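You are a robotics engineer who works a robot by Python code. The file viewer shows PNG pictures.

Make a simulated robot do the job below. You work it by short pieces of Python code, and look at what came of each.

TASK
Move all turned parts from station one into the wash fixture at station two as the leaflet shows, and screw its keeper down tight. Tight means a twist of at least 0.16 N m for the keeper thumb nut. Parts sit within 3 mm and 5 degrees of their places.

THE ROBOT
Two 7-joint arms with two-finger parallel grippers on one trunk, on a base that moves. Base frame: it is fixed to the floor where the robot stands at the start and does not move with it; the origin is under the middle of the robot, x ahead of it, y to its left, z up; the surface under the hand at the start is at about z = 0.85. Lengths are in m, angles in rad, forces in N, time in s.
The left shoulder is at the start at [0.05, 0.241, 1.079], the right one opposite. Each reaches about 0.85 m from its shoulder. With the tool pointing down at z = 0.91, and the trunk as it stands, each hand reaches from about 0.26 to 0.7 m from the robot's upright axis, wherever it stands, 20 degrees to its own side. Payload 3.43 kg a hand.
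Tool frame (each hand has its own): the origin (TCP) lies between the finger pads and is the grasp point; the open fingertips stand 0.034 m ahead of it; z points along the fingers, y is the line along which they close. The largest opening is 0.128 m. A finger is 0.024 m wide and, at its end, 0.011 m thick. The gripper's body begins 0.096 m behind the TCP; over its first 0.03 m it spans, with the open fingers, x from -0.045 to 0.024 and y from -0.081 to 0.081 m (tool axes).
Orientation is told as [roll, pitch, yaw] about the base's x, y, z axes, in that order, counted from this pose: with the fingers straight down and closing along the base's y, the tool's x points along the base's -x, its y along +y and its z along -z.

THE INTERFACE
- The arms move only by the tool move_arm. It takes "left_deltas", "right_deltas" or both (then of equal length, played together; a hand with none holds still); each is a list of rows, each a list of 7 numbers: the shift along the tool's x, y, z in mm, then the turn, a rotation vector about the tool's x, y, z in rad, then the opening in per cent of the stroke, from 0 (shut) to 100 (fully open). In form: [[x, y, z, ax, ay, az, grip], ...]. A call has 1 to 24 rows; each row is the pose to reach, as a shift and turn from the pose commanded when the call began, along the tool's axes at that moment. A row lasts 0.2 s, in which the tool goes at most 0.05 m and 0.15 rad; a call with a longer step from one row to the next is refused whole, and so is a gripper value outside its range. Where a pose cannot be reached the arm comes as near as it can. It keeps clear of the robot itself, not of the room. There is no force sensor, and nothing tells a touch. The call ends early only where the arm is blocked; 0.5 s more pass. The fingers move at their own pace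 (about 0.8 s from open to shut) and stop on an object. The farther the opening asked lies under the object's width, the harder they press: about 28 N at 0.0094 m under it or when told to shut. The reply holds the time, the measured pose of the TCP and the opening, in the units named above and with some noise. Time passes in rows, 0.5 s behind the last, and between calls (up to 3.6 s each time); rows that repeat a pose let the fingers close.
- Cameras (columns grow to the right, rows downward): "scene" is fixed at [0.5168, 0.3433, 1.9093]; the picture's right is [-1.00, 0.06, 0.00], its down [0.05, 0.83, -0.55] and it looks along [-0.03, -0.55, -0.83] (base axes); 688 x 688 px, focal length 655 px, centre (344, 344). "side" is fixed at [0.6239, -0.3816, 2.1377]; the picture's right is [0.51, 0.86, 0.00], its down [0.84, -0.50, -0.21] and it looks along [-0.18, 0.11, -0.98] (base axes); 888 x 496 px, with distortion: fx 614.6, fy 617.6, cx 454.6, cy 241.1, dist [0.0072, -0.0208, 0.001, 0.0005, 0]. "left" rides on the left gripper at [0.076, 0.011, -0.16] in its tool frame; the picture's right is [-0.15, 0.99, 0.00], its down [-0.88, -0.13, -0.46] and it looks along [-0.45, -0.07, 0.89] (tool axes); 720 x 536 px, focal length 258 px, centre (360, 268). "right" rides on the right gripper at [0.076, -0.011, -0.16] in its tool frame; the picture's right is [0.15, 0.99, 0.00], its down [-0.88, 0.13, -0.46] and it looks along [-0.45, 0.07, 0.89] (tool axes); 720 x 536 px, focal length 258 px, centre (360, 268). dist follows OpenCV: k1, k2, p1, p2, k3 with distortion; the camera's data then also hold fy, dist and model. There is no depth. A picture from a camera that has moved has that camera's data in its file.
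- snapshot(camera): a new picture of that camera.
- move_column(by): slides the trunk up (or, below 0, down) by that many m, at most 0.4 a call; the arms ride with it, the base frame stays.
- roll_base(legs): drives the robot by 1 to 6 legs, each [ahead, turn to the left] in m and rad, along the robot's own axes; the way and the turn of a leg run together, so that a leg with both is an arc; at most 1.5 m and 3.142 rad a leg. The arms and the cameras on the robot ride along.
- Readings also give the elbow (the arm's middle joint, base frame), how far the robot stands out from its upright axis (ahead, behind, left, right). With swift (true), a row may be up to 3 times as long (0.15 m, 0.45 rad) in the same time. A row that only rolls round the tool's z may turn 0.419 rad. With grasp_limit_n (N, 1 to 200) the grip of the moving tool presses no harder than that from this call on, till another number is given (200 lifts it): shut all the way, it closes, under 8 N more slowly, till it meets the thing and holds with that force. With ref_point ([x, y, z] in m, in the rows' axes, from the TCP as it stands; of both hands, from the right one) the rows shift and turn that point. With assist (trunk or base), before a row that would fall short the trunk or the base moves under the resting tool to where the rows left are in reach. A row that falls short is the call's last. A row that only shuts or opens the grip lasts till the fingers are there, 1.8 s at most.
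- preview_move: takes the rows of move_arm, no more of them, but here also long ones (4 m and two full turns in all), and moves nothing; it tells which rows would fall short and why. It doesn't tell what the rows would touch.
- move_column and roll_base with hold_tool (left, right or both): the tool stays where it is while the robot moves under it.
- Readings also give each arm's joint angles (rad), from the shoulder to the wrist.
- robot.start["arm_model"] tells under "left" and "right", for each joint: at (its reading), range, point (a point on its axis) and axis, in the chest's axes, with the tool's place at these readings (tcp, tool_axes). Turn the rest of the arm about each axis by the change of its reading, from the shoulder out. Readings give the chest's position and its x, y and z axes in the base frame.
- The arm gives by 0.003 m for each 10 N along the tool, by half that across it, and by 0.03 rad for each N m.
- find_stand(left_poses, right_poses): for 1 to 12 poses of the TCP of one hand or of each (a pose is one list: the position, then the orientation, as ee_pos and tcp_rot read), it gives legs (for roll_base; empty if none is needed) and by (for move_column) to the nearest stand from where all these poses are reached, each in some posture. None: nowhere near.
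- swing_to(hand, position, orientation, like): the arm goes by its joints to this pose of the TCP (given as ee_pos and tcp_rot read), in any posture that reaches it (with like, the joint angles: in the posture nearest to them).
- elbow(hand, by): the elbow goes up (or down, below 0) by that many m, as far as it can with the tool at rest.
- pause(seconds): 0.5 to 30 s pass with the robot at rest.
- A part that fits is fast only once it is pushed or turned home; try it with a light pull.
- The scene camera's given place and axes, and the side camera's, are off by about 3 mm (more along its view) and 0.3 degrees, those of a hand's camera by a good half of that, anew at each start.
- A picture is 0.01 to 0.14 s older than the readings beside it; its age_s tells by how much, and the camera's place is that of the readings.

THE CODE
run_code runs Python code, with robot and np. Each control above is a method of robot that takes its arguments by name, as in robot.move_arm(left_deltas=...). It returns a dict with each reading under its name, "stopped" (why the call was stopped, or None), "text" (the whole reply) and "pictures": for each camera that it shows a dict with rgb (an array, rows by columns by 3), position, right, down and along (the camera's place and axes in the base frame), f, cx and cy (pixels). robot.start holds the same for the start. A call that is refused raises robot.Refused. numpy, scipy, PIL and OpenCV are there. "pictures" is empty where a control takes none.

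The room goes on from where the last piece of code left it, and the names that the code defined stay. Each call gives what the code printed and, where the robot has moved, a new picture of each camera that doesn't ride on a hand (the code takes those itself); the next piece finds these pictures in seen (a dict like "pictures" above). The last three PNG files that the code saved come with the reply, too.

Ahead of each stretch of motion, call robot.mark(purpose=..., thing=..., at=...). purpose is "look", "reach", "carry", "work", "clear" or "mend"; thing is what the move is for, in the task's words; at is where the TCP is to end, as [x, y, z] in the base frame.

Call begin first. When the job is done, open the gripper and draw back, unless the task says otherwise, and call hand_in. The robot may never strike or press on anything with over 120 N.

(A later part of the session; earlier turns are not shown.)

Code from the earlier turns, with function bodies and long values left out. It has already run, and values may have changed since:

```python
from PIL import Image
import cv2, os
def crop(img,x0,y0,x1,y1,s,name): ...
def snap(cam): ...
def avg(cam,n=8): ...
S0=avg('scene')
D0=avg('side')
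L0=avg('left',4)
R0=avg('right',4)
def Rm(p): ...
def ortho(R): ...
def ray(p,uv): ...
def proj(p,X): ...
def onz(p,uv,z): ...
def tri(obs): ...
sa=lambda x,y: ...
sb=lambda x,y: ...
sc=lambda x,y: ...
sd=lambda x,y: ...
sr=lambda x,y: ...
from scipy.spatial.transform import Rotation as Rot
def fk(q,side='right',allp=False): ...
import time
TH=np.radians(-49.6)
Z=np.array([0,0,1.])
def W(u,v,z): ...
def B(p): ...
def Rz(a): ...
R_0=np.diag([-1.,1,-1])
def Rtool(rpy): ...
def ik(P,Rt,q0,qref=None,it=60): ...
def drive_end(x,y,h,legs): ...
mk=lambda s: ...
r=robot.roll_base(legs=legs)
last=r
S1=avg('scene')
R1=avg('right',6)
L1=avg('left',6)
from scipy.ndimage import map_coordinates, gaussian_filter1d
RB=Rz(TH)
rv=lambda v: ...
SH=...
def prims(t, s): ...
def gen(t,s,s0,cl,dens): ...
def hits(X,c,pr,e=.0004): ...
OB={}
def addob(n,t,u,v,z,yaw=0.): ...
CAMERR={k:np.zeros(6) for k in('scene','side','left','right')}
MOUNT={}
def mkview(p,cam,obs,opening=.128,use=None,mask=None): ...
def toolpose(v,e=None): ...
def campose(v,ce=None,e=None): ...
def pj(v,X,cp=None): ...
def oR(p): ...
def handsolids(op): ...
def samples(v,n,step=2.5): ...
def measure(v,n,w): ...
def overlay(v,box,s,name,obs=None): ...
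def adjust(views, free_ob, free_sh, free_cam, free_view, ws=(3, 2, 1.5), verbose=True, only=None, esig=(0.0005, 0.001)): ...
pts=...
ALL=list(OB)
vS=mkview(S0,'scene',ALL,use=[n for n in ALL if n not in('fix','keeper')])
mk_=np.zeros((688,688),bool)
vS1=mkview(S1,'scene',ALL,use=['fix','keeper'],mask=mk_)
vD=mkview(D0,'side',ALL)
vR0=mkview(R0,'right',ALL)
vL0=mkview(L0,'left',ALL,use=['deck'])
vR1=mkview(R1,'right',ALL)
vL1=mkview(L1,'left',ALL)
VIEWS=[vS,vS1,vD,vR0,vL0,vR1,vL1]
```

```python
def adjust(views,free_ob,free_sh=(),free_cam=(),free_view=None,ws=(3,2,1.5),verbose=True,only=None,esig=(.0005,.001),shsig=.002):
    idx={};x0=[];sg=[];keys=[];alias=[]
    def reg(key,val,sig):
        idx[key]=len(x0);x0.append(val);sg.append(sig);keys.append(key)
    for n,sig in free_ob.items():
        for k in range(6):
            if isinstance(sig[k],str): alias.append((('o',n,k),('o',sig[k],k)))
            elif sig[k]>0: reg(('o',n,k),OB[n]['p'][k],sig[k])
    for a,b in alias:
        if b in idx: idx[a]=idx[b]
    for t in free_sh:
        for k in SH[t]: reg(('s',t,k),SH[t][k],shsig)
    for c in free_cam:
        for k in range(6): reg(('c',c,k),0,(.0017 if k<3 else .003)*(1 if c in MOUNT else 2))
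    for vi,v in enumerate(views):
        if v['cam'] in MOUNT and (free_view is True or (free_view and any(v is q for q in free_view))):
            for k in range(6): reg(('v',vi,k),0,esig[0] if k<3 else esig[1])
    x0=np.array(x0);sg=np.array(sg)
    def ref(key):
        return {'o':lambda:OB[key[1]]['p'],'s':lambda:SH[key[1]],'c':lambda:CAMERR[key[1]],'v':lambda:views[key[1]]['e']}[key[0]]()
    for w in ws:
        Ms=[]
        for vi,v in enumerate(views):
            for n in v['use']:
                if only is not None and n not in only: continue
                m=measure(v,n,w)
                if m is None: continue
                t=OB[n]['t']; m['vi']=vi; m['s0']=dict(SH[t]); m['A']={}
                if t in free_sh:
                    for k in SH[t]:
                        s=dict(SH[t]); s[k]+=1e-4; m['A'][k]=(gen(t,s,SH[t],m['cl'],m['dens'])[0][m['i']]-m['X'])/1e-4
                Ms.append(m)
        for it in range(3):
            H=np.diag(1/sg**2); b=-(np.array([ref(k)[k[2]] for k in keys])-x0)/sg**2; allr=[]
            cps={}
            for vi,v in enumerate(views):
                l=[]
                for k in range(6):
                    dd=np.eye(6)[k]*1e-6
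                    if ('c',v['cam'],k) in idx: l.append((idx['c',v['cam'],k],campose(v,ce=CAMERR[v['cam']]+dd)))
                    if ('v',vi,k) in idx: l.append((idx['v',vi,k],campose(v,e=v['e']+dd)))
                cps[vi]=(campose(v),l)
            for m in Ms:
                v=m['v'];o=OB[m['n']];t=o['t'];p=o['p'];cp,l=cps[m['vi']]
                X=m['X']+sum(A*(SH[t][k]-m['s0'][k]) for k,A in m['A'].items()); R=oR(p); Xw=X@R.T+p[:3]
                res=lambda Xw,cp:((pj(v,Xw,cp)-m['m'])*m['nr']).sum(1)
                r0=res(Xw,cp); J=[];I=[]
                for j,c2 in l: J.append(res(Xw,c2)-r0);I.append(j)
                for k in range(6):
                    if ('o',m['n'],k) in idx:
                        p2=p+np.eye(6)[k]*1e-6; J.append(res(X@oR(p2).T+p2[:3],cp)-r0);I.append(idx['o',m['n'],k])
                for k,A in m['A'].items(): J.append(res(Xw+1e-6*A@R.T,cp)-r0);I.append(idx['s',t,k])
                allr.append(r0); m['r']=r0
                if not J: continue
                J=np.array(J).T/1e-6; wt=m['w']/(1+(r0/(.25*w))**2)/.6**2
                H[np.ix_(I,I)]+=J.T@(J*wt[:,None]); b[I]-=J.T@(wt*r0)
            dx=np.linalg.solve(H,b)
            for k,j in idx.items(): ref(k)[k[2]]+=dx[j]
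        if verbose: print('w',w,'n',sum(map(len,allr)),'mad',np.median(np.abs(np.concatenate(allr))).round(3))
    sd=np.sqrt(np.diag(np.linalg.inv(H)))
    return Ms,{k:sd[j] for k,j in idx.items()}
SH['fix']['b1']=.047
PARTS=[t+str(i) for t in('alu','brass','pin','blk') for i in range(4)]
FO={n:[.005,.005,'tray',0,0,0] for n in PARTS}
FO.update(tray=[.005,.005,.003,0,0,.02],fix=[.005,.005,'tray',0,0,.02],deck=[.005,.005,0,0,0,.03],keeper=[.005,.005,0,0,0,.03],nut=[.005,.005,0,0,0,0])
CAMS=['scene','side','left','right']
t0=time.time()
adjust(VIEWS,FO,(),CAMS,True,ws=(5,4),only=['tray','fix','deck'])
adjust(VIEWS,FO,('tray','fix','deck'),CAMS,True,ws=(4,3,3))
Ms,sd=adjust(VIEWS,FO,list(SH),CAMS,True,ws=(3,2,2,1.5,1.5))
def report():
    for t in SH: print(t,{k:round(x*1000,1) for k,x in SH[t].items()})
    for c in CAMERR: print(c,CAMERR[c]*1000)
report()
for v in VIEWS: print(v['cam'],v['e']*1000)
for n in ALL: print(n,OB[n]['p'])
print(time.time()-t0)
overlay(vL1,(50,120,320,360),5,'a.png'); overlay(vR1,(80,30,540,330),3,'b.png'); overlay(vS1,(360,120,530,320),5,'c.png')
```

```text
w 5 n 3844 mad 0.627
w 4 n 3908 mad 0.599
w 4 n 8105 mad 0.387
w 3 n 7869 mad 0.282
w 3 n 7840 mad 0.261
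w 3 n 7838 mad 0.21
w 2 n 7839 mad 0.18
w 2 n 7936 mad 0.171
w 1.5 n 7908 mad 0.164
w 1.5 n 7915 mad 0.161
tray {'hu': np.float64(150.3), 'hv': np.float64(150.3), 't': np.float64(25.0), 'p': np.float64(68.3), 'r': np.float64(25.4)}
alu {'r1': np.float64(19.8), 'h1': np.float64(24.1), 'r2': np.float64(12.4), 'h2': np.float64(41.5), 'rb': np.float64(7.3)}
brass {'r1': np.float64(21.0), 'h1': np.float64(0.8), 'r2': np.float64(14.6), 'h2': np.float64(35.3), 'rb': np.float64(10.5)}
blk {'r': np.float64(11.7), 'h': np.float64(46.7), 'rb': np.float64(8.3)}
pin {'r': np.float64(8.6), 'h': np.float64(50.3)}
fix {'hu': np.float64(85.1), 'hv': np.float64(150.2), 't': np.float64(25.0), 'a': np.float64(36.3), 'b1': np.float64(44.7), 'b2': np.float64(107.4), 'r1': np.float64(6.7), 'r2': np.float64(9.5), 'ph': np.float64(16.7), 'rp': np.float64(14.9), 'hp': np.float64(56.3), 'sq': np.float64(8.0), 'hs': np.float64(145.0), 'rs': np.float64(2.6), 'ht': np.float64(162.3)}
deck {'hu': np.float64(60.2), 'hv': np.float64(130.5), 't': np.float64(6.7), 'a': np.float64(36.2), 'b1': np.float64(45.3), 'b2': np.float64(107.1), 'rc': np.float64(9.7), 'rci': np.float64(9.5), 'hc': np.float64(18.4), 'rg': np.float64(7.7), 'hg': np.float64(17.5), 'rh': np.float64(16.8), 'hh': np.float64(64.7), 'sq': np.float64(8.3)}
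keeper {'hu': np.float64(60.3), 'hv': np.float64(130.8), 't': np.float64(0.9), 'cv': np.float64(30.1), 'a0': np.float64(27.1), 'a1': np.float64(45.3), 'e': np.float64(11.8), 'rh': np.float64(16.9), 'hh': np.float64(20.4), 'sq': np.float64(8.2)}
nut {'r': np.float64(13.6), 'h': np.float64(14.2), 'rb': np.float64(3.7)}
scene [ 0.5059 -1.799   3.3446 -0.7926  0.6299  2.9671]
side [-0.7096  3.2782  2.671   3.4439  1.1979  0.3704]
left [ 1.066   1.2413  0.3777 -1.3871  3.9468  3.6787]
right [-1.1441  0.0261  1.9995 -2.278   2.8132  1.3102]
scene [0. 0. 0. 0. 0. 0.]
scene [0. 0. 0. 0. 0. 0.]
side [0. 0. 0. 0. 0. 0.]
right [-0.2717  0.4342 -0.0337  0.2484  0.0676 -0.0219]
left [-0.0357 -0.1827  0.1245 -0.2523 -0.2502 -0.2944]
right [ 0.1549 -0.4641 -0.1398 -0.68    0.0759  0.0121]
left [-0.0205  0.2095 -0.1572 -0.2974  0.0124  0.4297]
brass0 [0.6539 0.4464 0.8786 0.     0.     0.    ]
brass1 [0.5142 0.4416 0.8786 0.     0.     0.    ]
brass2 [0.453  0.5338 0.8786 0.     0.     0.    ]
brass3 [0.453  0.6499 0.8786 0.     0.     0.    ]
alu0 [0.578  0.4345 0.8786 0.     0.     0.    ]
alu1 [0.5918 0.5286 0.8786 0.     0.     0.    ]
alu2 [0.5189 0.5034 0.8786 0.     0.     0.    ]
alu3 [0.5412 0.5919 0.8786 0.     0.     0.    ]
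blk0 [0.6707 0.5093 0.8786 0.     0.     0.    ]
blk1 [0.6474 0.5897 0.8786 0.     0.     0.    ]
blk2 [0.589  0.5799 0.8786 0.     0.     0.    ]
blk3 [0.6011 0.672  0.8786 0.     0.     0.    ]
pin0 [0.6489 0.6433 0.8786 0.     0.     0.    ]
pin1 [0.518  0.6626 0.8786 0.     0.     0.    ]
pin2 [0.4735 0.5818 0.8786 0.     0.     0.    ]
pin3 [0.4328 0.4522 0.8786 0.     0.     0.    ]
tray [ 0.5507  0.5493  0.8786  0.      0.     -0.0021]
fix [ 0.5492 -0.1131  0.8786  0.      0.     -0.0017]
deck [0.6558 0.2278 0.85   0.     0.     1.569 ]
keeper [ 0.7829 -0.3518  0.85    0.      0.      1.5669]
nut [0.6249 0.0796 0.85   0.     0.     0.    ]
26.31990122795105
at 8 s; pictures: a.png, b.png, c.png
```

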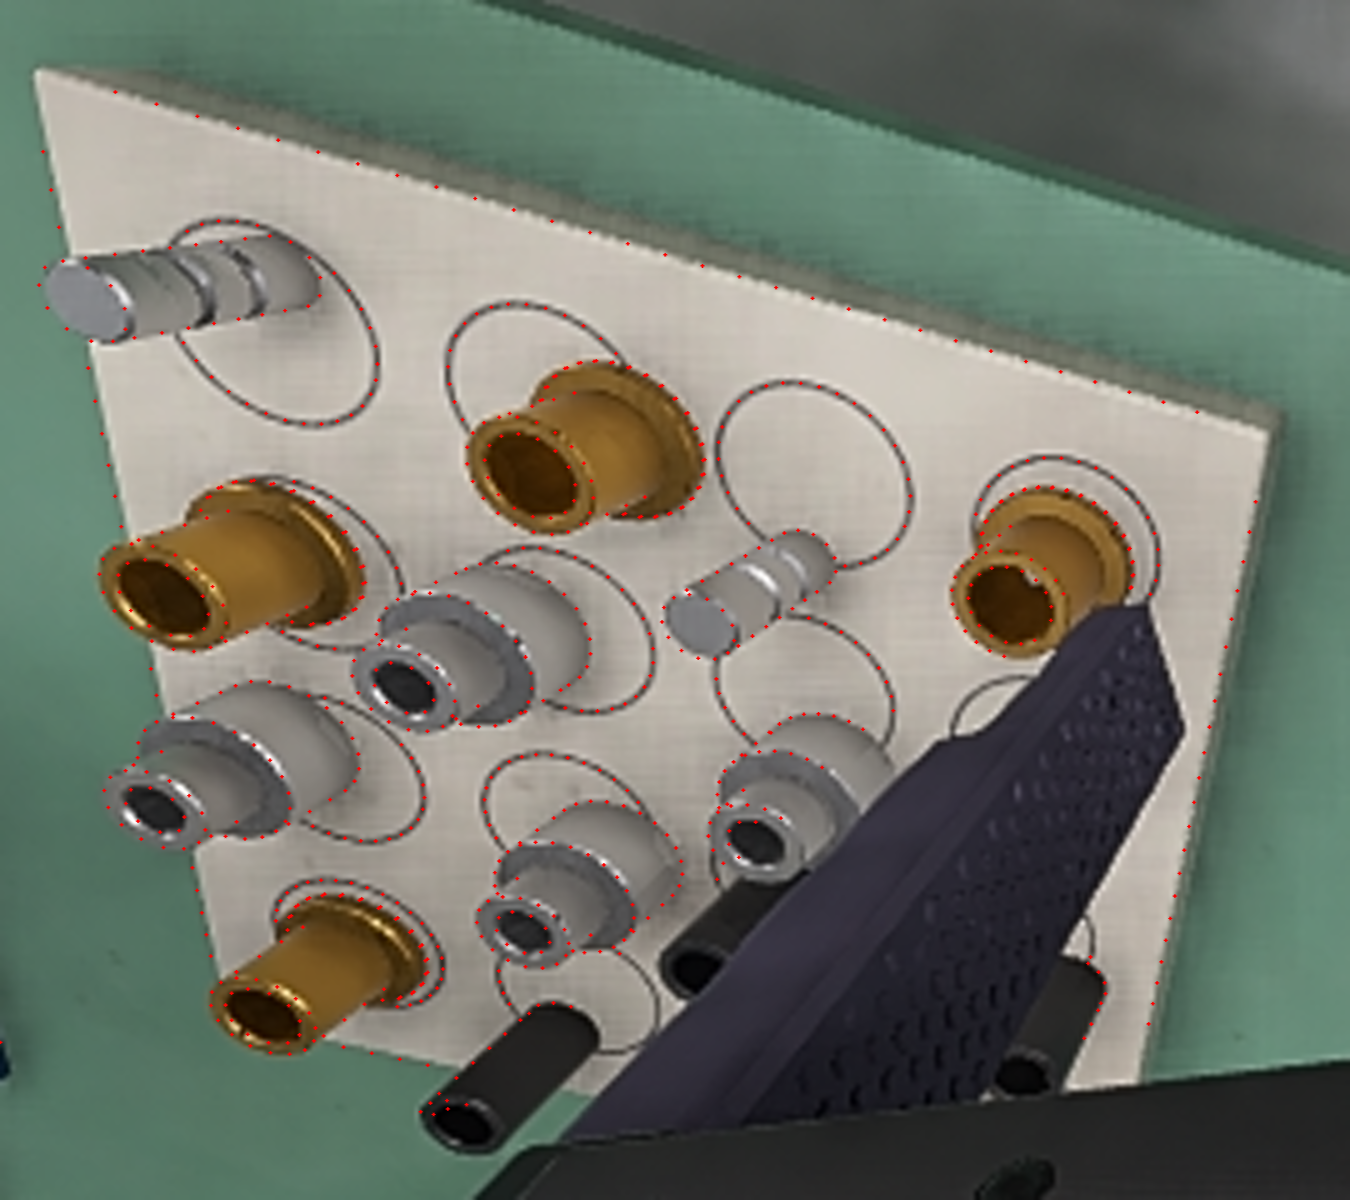

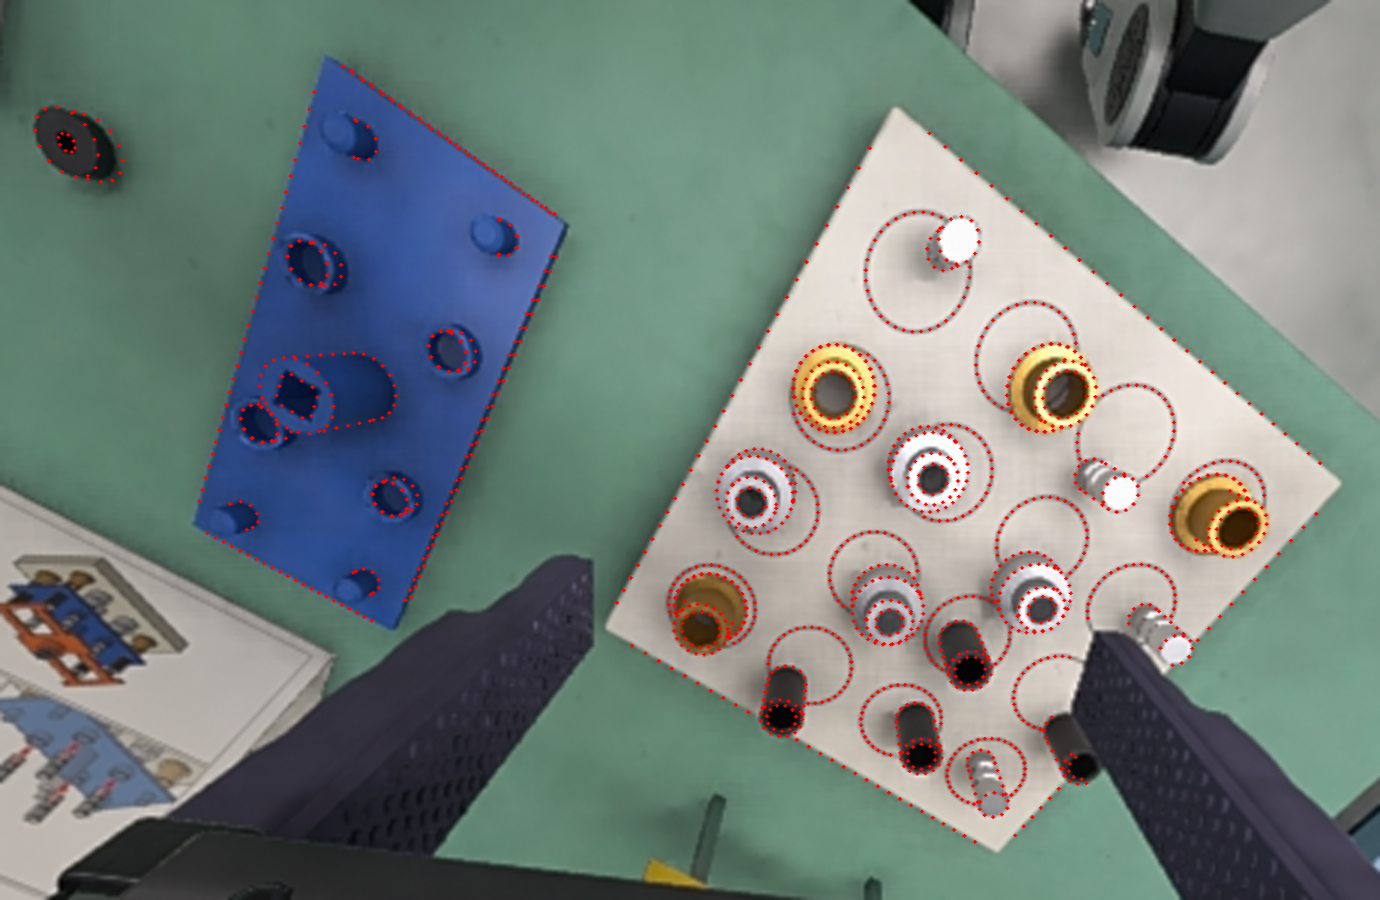

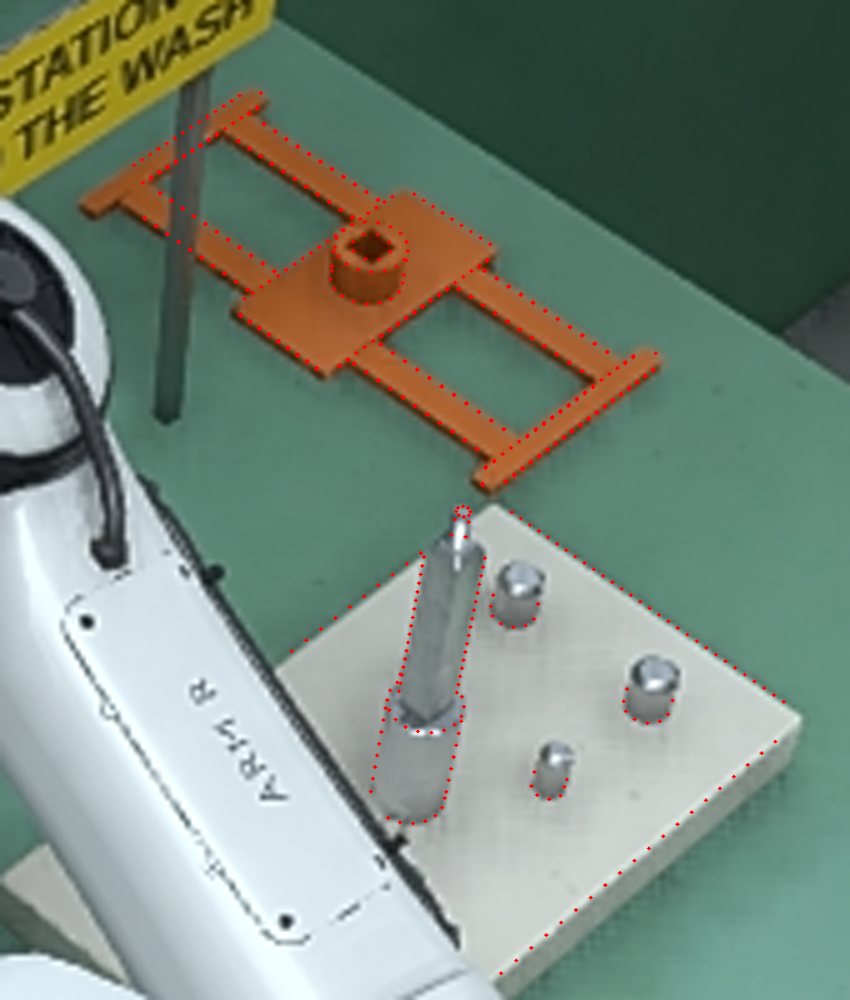

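```python
SH['brass']['h1']=.005; SH['deck']['rc']=.0125; SH['keeper']['t']=.004
crop(R1['rgb'],110,190,330,340,6,'a.png'); crop(R1['rgb'],410,220,610,380,6,'b.png')
def tool_ray(uv,cam='right'):
    m,M=MOUNT[cam]; ce=CAMERR[cam]; R=rv(ce[3:])@M
    return m+ce[:3],R.T@np.array([(uv[0]-359.5)/258.2,(uv[1]-267.5)/258.2,1])
def tool_on(uv,k,val):
    o,d=tool_ray(uv); return o+d*(val-o[k])/d[k]
for uv in [(553,432),(555,487),(533,430),(500,455),(465,462),(420,490),(350,550),(280,605)]: print(uv,tool_on(sr(*uv),0,.012)*1000,tool_on(sr(*uv),1,-.064)*1000)
for uv in [(892,481),(875,530),(905,482),(950,528),(972,535),(1020,578),(1080,645),(1140,708)]: print(uv,tool_on(sr(*uv),0,.012)*1000,tool_on(sr(*uv),1,.064)*1000)
```

```text
(553, 432) [ 12.     -66.6804  35.2547] [ 15.0245 -64.      25.9558]
(555, 487) [ 12.     -51.3656 -15.8197] [ -7.6612 -64.      28.6541]
(533, 430) [ 12.     -73.8846  34.2307] [ 21.876 -64.      4.027]
(500, 455) [ 12.     -74.6975   3.7373] [ 22.5519 -64.     -23.4142]
(465, 462) [ 12.     -81.5574  -6.2082] [ 27.6352 -64.     -43.966 ]
(420, 490) [ 12.     -83.0957 -29.7884] [ 28.6424 -64.     -63.7351]
(350, 550) [ 12.     -80.7752 -62.6735] [ 27.106  -64.     -85.5833]
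(280, 605) [ 12.     -80.2228 -82.7701] [  26.7251  -64.     -100.3942]
(892, 481) [12.     66.6051 34.4894] [14.1107 64.     28.0257]
(875, 530) [ 12.      46.0653 -15.4088] [-7.7636 64.     29.4259]
(905, 482) [12.     72.2878 35.5644] [18.2567 64.     16.297 ]
(950, 528) [12.     74.1113 -5.578 ] [ 19.4696  64.     -23.6914]
(972, 535) [12.     80.1473 -8.9026] [ 23.1385  64.     -35.3238]
(1020, 578) [ 12.      82.4757 -34.7416] [ 24.4271  64.     -59.1108]
(1080, 645) [ 12.      80.9677 -64.1207] [ 23.6     64.     -81.4461]
(1140, 708) [ 12.      80.8163 -83.276 ] [ 23.5154  64.     -96.9658]
at 8 s; pictures: a.png, b.png
```

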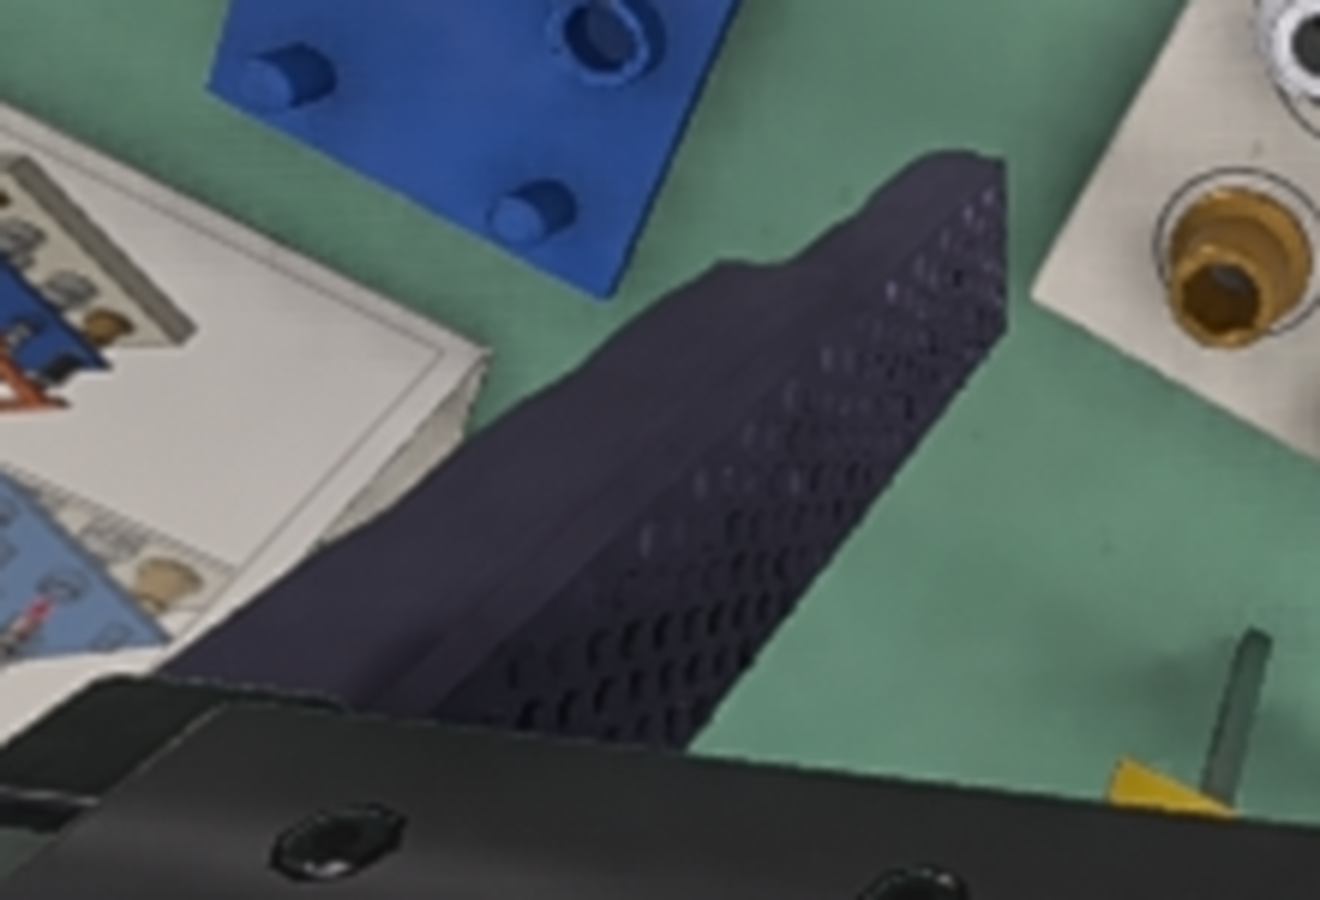

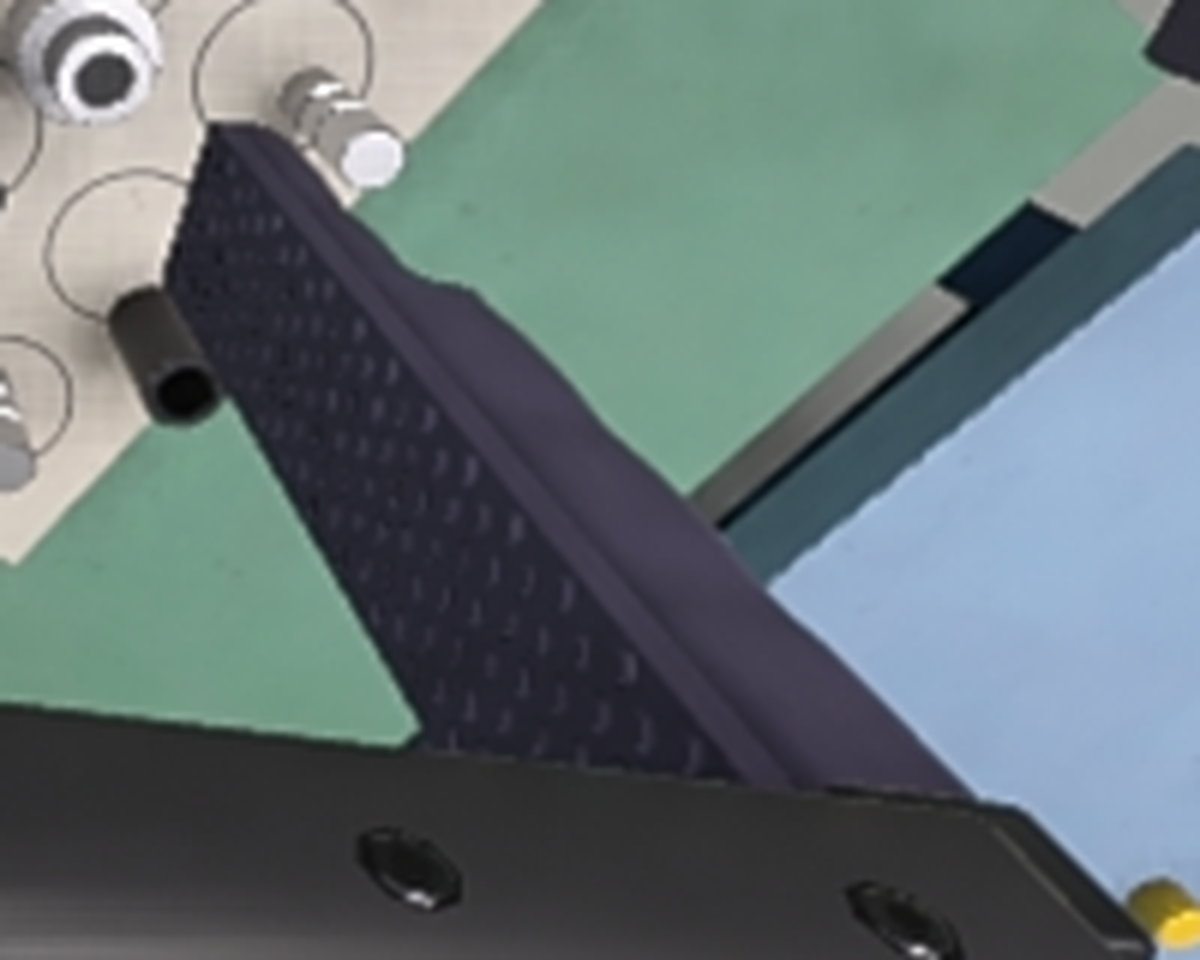

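```python
def rcrop(img,c,ang,w,h,s):
    M=cv2.getRotationMatrix2D(c,ang,s); M[:,2]+=np.array([w*s/2,h*s/2])-c
    return cv2.warpAffine(img,M,(int(w*s),int(h*s)),flags=cv2.INTER_LANCZOS4)
Image.fromarray(rcrop(R1['rgb'],(85.,275.),150,170,130,8)).save('a.png')
Image.fromarray(rcrop(R0['rgb'],(70.,310.),135,160,130,8)).save('b.png')
Image.fromarray(rcrop(S0['rgb'],(240.,195.),-28,170,130,8)).save('c.png')
```

```text
at 8 s; pictures: a.png, b.png, c.png
```

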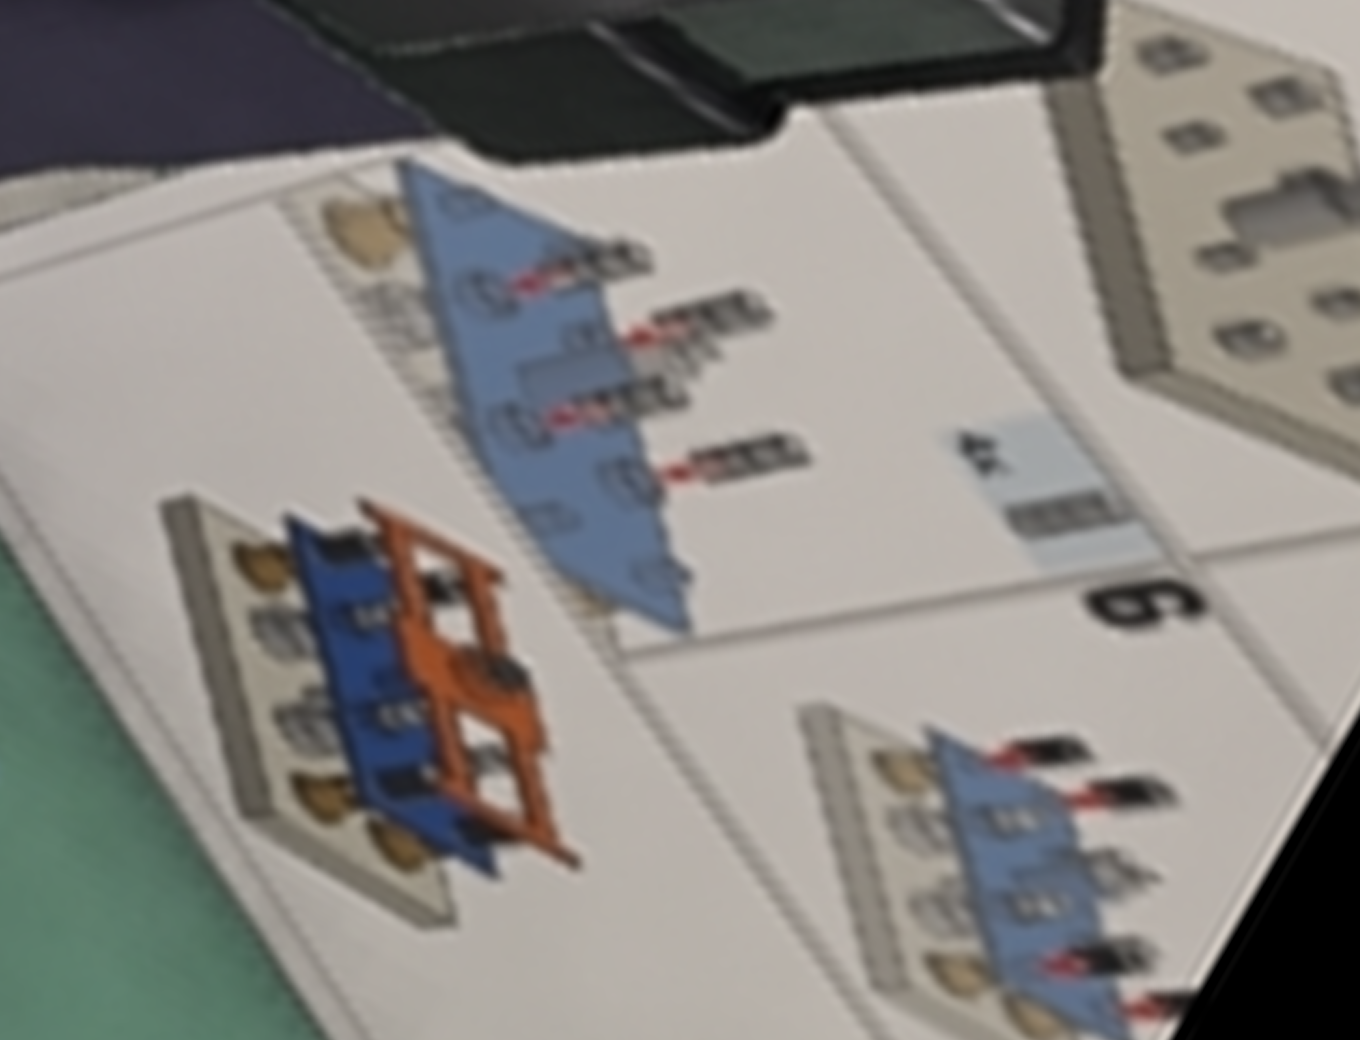

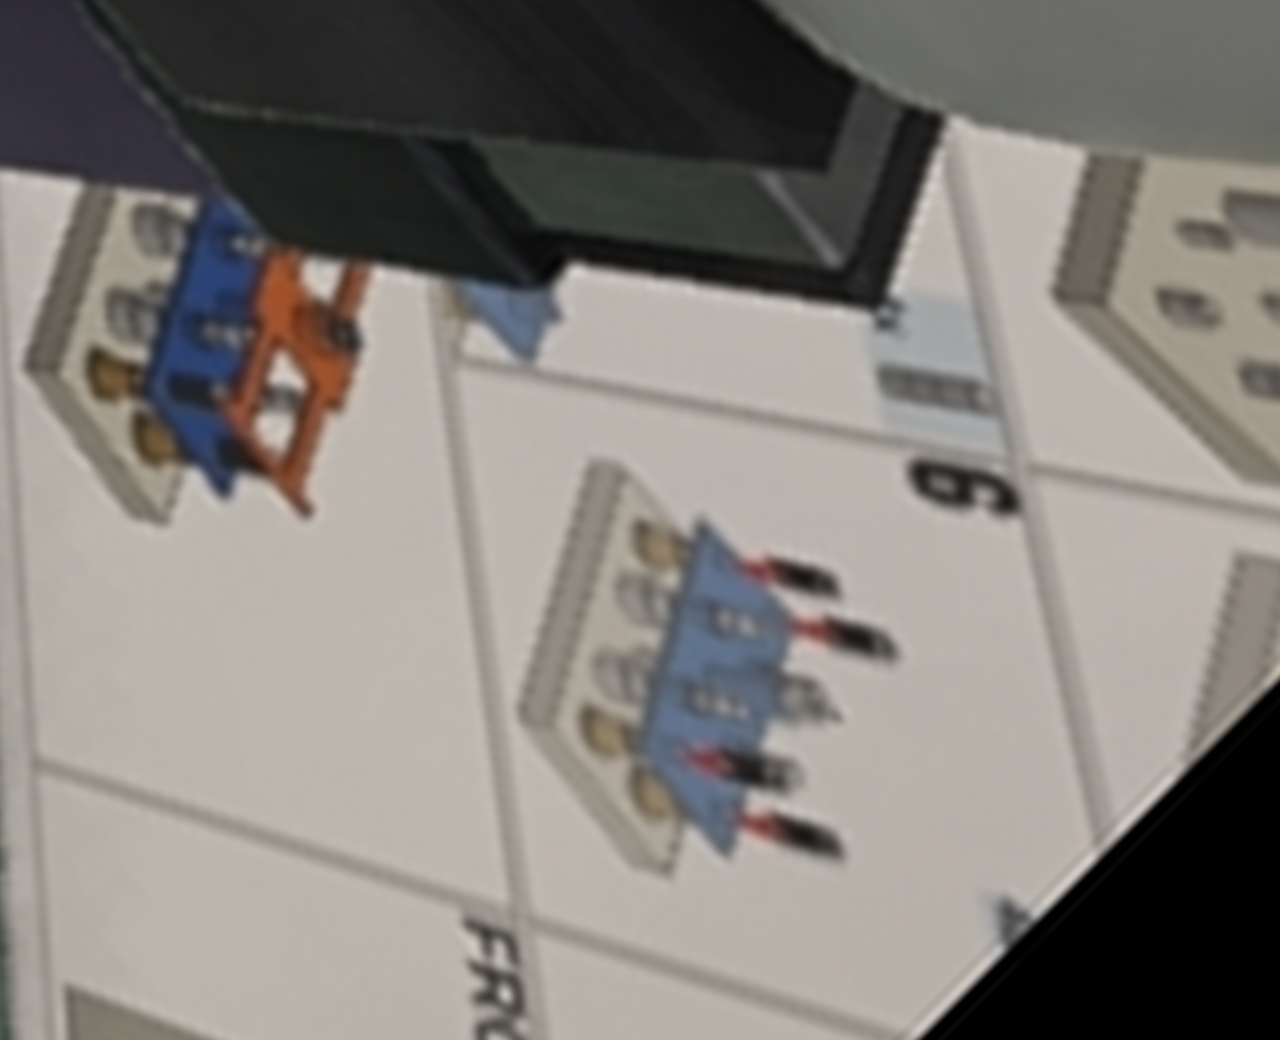

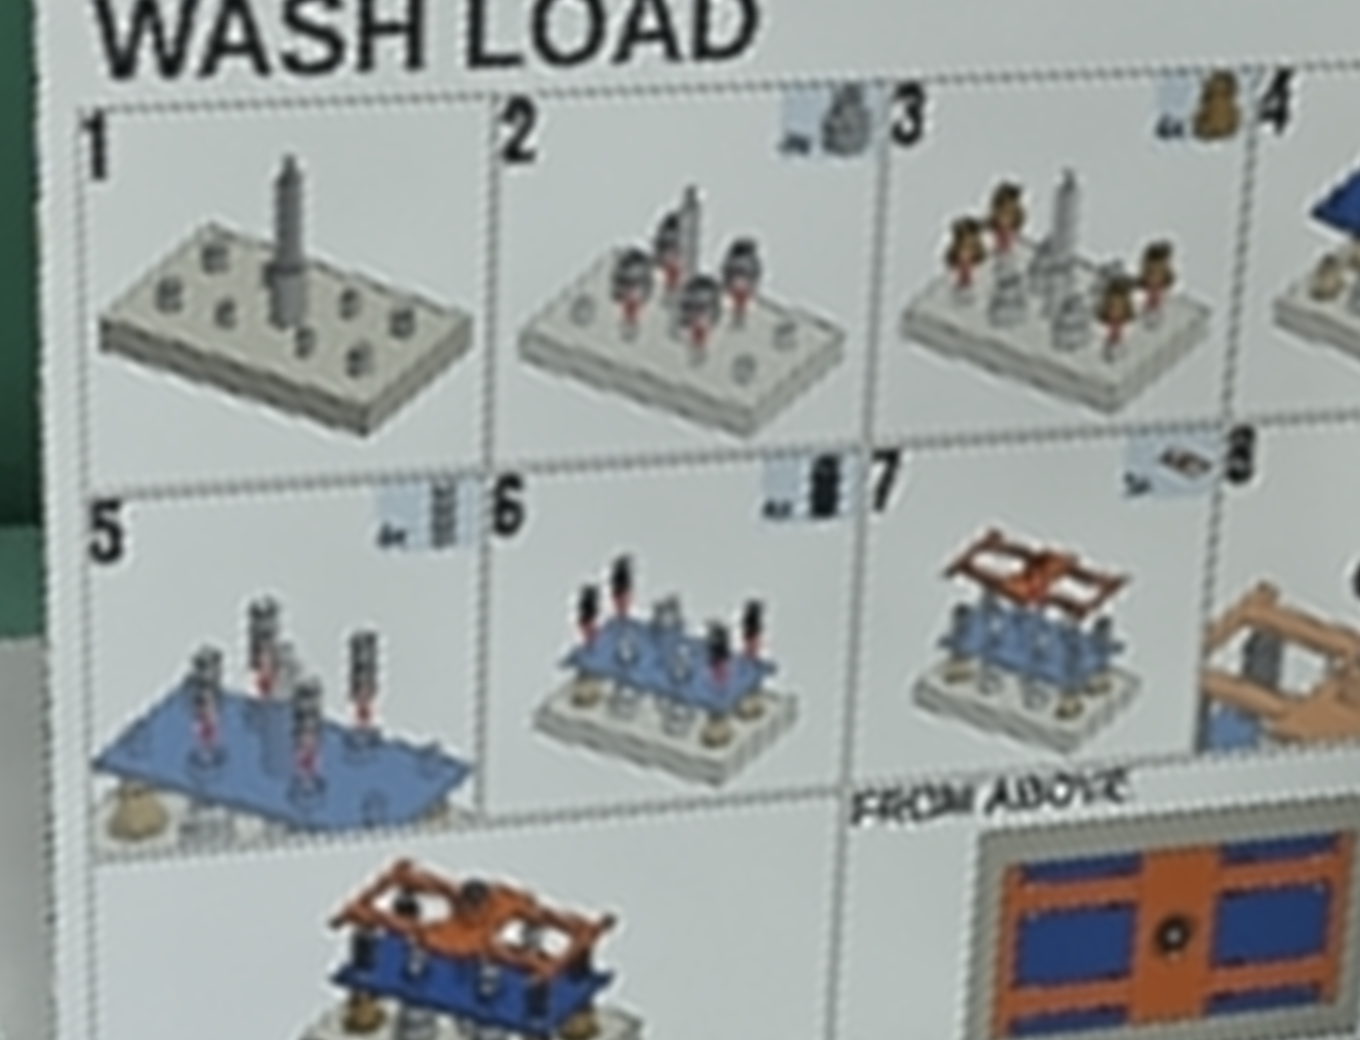

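```python
def hand_boxes(op):  # (cx,cy,hx,hy,zlow in tool z)
    b=[(-.0105,0,.0345,.081,-.096),(.07,-.011,.035,.028,-.135)]
    for s in(-1,1): b+=[(0,s*(op/2+.0055),.012,.0055,.034),(0,s*(op/2+.0095),.013,.0095,.002)]
    return b
def clearance(P,psi,op,names,ob=None):
    ob=OB if ob is None else ob
    Rt=Rz(psi)@R_0; best=(1,None)
    for n in names:
        o=ob[n]; R=oR(o['p'])
        for pr in prims(o['t'],SH[o['t']]):
            if pr[0]=='cyl': c=R@np.array([pr[1],pr[2],pr[5]])+o['p'][:3]; r=pr[3]
            elif pr[0]=='box' and pr[3]<.02 and pr[4]<.02: c=R@np.array([pr[1],pr[2],pr[6]])+o['p'][:3]; r=pr[3]*1.41
            else: continue
            l=Rt.T@(c-P)
            for cx,cy,hx,hy,zl in hand_boxes(op):
                d=np.hypot(max(abs(l[0]-cx)-hx,0),max(abs(l[1]-cy)-hy,0))-r
                dz=l[2]-zl
                d=d if dz<=0 else np.hypot(max(d,0),dz)
                if d<best[0]: best=(d,n)
    return best
TZ=OB['tray']['p'][2]
angs=np.arange(-270,-89,15)
print('psi  ',angs)
for n in PARTS[:4]:
    P=OB[n]['p'][:3]+[0,0,.006+.034]
    print(n,np.array([round(clearance(P,np.radians(a),.050,[m for m in PARTS if m!=n])[0]*1000) for a in angs]))
def peg(i,j,kind):
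    o=OB['fix']; s=SH['fix']; return oR(o['p'])@np.array([i*s['a'],j*s['b1' if kind==1 else 'b2'],0])+o['p'][:3]
angs=np.arange(-375,-29,15); print(angs)
for i in(-1,1):
    for j in(-1,1):
        P=peg(i,j,1)+[0,0,.04]
        tmp={'fix':OB['fix']}
        for a in(-1,1):
            for b in(-1,1):
                if (a,b)!=(i,j): tmp[a,b]=dict(t='alu',p=np.r_[peg(a,b,1),0,0,0])
        print(i,j,np.array([round(clearance(P,np.radians(a),.050,list(tmp),tmp)[0]*1000) for a in angs]))
```

```text
psi   [-270 -255 -240 -225 -210 -195 -180 -165 -150 -135 -120 -105  -90]
alu0 [ 6  5  9 17 26 33 33 27 19 10  6  6  6]
alu1 [18 19 18 14  3 -6 -4 -5 -1 10 18 22 18]
alu2 [14 19 18  9  4  4  4  3  7 13 14 13 14]
alu3 [-8 -1 10 18 25 25 20 18 11  1 -8 -6 -8]
[-375 -360 -345 -330 -315 -300 -285 -270 -255 -240 -225 -210 -195 -180 -165 -150 -135 -120 -105  -90  -75  -60  -45  -30]
-1 -1 [-11 -11 -10  -2   1   1  -4 -11 -11 -11 -11 -11 -11   1  11  13  13  13  13   9  -2 -11 -11 -11]
-1 1 [-10 -11 -11 -11 -11 -11  -1  10  13  13  13  13  11   1 -11 -11 -11 -11 -11 -11  -4   1   1  -2]
1 -1 [ 11   1 -11 -11 -11 -11 -11 -11  -4   1   1  -2 -10 -11 -11 -11 -11 -11  -1  10  13  13  13  13]
1 1 [-11   1  11  13  13  13  13   9  -2 -11 -11 -11 -11 -11 -10  -2   1   1  -4 -11 -11 -11 -11 -11]
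at 8 s; pictures: none, as the robot has not moved
```

```python
def Rt_(psi): return Rz(psi)@R_0
def getpsi(R,near):
    M=R@R_0; a=np.arctan2(M[1,0]-M[0,1],M[0,0]+M[1,1]); return a+2*np.pi*np.round((near-a)/(2*np.pi))
def tilt(R):
    M=R@R_0; return Rot.from_matrix(M@Rz(-getpsi(R,0))).as_rotvec()[:2]
def curve(pts,rad):
    pts=[np.array(p,float) for p in pts]; out=[pts[0]]
    for i in range(1,len(pts)-1):
        a,b,c=pts[i-1],pts[i],pts[i+1]; r=rad[i-1] if hasattr(rad,'__len__') else rad
        r1,r2=(r if hasattr(r,'__len__') else (r,r))
        l1=np.linalg.norm(b-a);l2=np.linalg.norm(c-b)
        r1=min(r1,np.linalg.norm(b-out[-1])); r2=min(r2,l2*(1 if i==len(pts)-2 else .5))
        p=b+(a-b)/l1*r1;q=b+(c-b)/l2*r2
        for t in np.linspace(0,1,25): out.append((1-t)**2*p+2*t*(1-t)*b+t*t*q)
    out.append(pts[-1]); out=np.array(out)
    s=np.r_[0,np.cumsum(np.linalg.norm(np.diff(out,axis=0),axis=1)+1e-9)]
    ss=np.linspace(0,s[-1],400); return np.stack([np.interp(ss,s,out[:,k]) for k in range(3)],1),ss
ST=dict(P=None,R=None,psi=np.radians(25),op=.128)
def plan(pts,psi,op=None,rad=.08,s0=0,s1=0,vmax=.0485,acc=.016,dec=.012,vend=None,op_s=None,tl=(0,0),n=None,wmax=.143):
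    # path from the present pose through pts; turn between s0 after the start and s1 before the end
    C,s=curve([ST['P']]+list(pts),rad); L=s[-1]
    a=np.clip((s-s0)/max(L-s0-s1,1e-9),0,1); ramp=np.minimum(1,np.minimum(a,1-a)/.15+.15); ramp=np.where((a>0)&(a<1),ramp,0); f=np.cumsum(ramp); f=f/f[-1] if f[-1]>0 else s/L
    ps=ST['psi']+(psi-ST['psi'])*f
    v=np.minimum(vmax,np.minimum(np.sqrt(2*acc*(s+.0005)),np.sqrt(2*dec*(L-s+.0005))))
    if vend is not None: v=np.minimum(v,np.sqrt(vend[0]**2+2*dec*np.maximum(L-s-vend[1],0)))
    dt=np.maximum(np.diff(s)/(.5*(v[1:]+v[:-1])),np.abs(np.diff(ps))/wmax); T=np.r_[0,np.cumsum(dt)]
    N=n or max(1,int(np.ceil(T[-1]))); tt=np.arange(1,N+1)/N*T[-1]
    t0=tilt(ST['R']); out=[]; op=ST['op'] if op is None else op
    for t in tt:
        P=np.array([np.interp(t,T,C[:,k]) for k in range(3)]); ff=np.interp(t,T,f); si=np.interp(t,T,s)
        tv=t0+(np.array(tl)-t0)*(ff if (s0 or s1) else min(1,si/L*2)); p_=np.interp(t,T,ps)
        out.append((P,rv([*tv,0])@Rt_(p_),op if (op_s is None or si>=op_s) else ST['op'],p_))
    return out
def rows_of(poses,P0=None,R0=None):
    P0=ST['P'] if P0 is None else P0; R0=ST['R'] if R0 is None else R0; rows=[]
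    for P,R,op,_ in poses:
        rows.append([float(x) for x in (*(R0.T@(P-P0)*1000),*Rot.from_matrix(R0.T@R).as_rotvec(),np.clip(op/.128*100,0,100))])
    return rows
LOG=[]
def go(poses,**kw):
    global last
    r=robot.move_arm(right_deltas=rows_of(poses),**kw); last=r
    ST.update(P=poses[-1][0].copy(),R=poses[-1][1].copy(),op=poses[-1][2],psi=poses[-1][3])
    m=B(np.array(r['right_ee_pos'])); LOG.append((dict(ST),r['text']))
    print(f"t={r['time_s']} rows={len(poses)} stop={r['stopped']} at={m} err_mm={np.round((m-ST['P'])*1000,1)} open={r['right_opening']} q={r['right_joint angles']} elbow={np.round(B(np.array(r['right_elbow'])),2)}")
    return r
def prev(poses):
    r=robot.preview_move(right_deltas=rows_of(poses)); print('preview',len(poses),r['text']); return r
def mark(purpose,thing,P): robot.mark(purpose=purpose,thing=thing,at=[round(float(x),4) for x in RB@np.array(P)])
def look(obs,use=None,n=4):
    v=mkview(avg('right',n),'right',obs,opening=last['right_opening'],use=use); v['read']=last; v['cmd']=dict(ST); return v
def sync(v):
    P,R=toolpose(v); ST.update(P=P,R=R,psi=getpsi(R,ST['psi']))
last=r
sync(vR1); print(ST,tilt(ST['R']))
P=OB['alu0']['p'][:3].copy(); P[2]=.985
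ps=plan([P],np.radians(3),op=.052)
prev(ps)
Pl,Rl=toolpose(vL1); N=len(ps)
sm=lambda t:t*t*(3-2*t)
lp=[(Pl+np.array([-.12,.14,0])*sm((i+1)/N),Rl,.128,0) for i in range(N)]
lrows=rows_of(lp,Pl,Rl); print(np.round(lrows,1)); print(robot.preview_move(left_deltas=lrows)['text'])
mark('reach','stepped aluminium part',OB['alu0']['p'][:3]+[0,0,.04])
go(ps,left_deltas=lrows); print(last['text'])
v=look(ALL); VIEWS.append(v); print(toolpose(v)[0]-ST['P'],tilt(toolpose(v)[1]),getpsi(toolpose(v)[1],0)-ST['psi'])
overlay(v,(0,0,720,400),2,'a.png')
```

```text
{'P': array([0.5477, 0.4691, 1.1548]), 'R': array([[-0.9062, -0.4229,  0.0006],
       [-0.4229,  0.9062,  0.0001],
       [-0.0006, -0.0001, -1.    ]]), 'psi': np.float64(0.43669061479138216), 'op': 0.128} [ 0.0001 -0.0006]
preview 7 every row is in reach
[[  2.7   9.8  -0.    0.    0.    0.  100. ]
 [  9.8  35.2  -0.    0.    0.    0.  100. ]
 [ 19.4  69.9  -0.    0.    0.    0.  100. ]
 [ 29.9 107.7  -0.    0.    0.    0.  100. ]
 [ 39.6 142.4  -0.    0.    0.    0.  100. ]
 [ 46.6 167.8  -0.    0.    0.    0.  100. ]
 [ 49.4 177.7  -0.1   0.    0.    0.  100. ]]
every row is in reach
t=10.2 rows=7 stop=None at=[0.5759 0.4335 0.9851] err_mm=[-2.1 -1.   0.1] open=0.0517 q=[1.866, 0.759, -1.761, 1.89, -1.361, 1.522, -1.655] elbow=[0.55 0.14 1.23]
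time_s: 10.2
left_ee_pos: [0.8578, 0.3989, 1.0644]
left_tcp_rot: [-0.002, -0.002, -0.428]
left_opening: 0.1278
left_joint angles: [1.796, 1.435, -1.349, 2.054, -1.323, 1.944, -2.47]
left_elbow: [0.7134, 0.6362, 1.1895]
right_ee_pos: [0.7034, -0.1576, 0.9851]
right_tcp_rot: [-0.004, 0.004, -0.812]
right_opening: 0.0517
right_joint angles: [1.866, 0.759, -1.761, 1.89, -1.361, 1.522, -1.655]
right_elbow: [0.4589, -0.3273, 1.2333]
left joints allow a turn about the tool's z of: [0.524, -5.411]
right joints allow a turn about the tool's z of: [4.712, -1.396]
trunk travel left (down, up): [-0.34, 0.061]
robot x, y, heading: [0.3861, 0.1867, -0.428]
stands out: [0.479, 0.28, 0.608, 0.504]
chest position: [0.3885, 0.1874, 1.1671]
chest axes: [[0.9093, -0.4161, -0.0001], [0.4161, 0.9093, -0.0001], [0.0001, 0.0, 1.0]]
[-0.0015 -0.0011  0.0007] [-0.0033  0.0039] 0.0004766307170253059
at 10 s; pictures: scene, side, a.png
```

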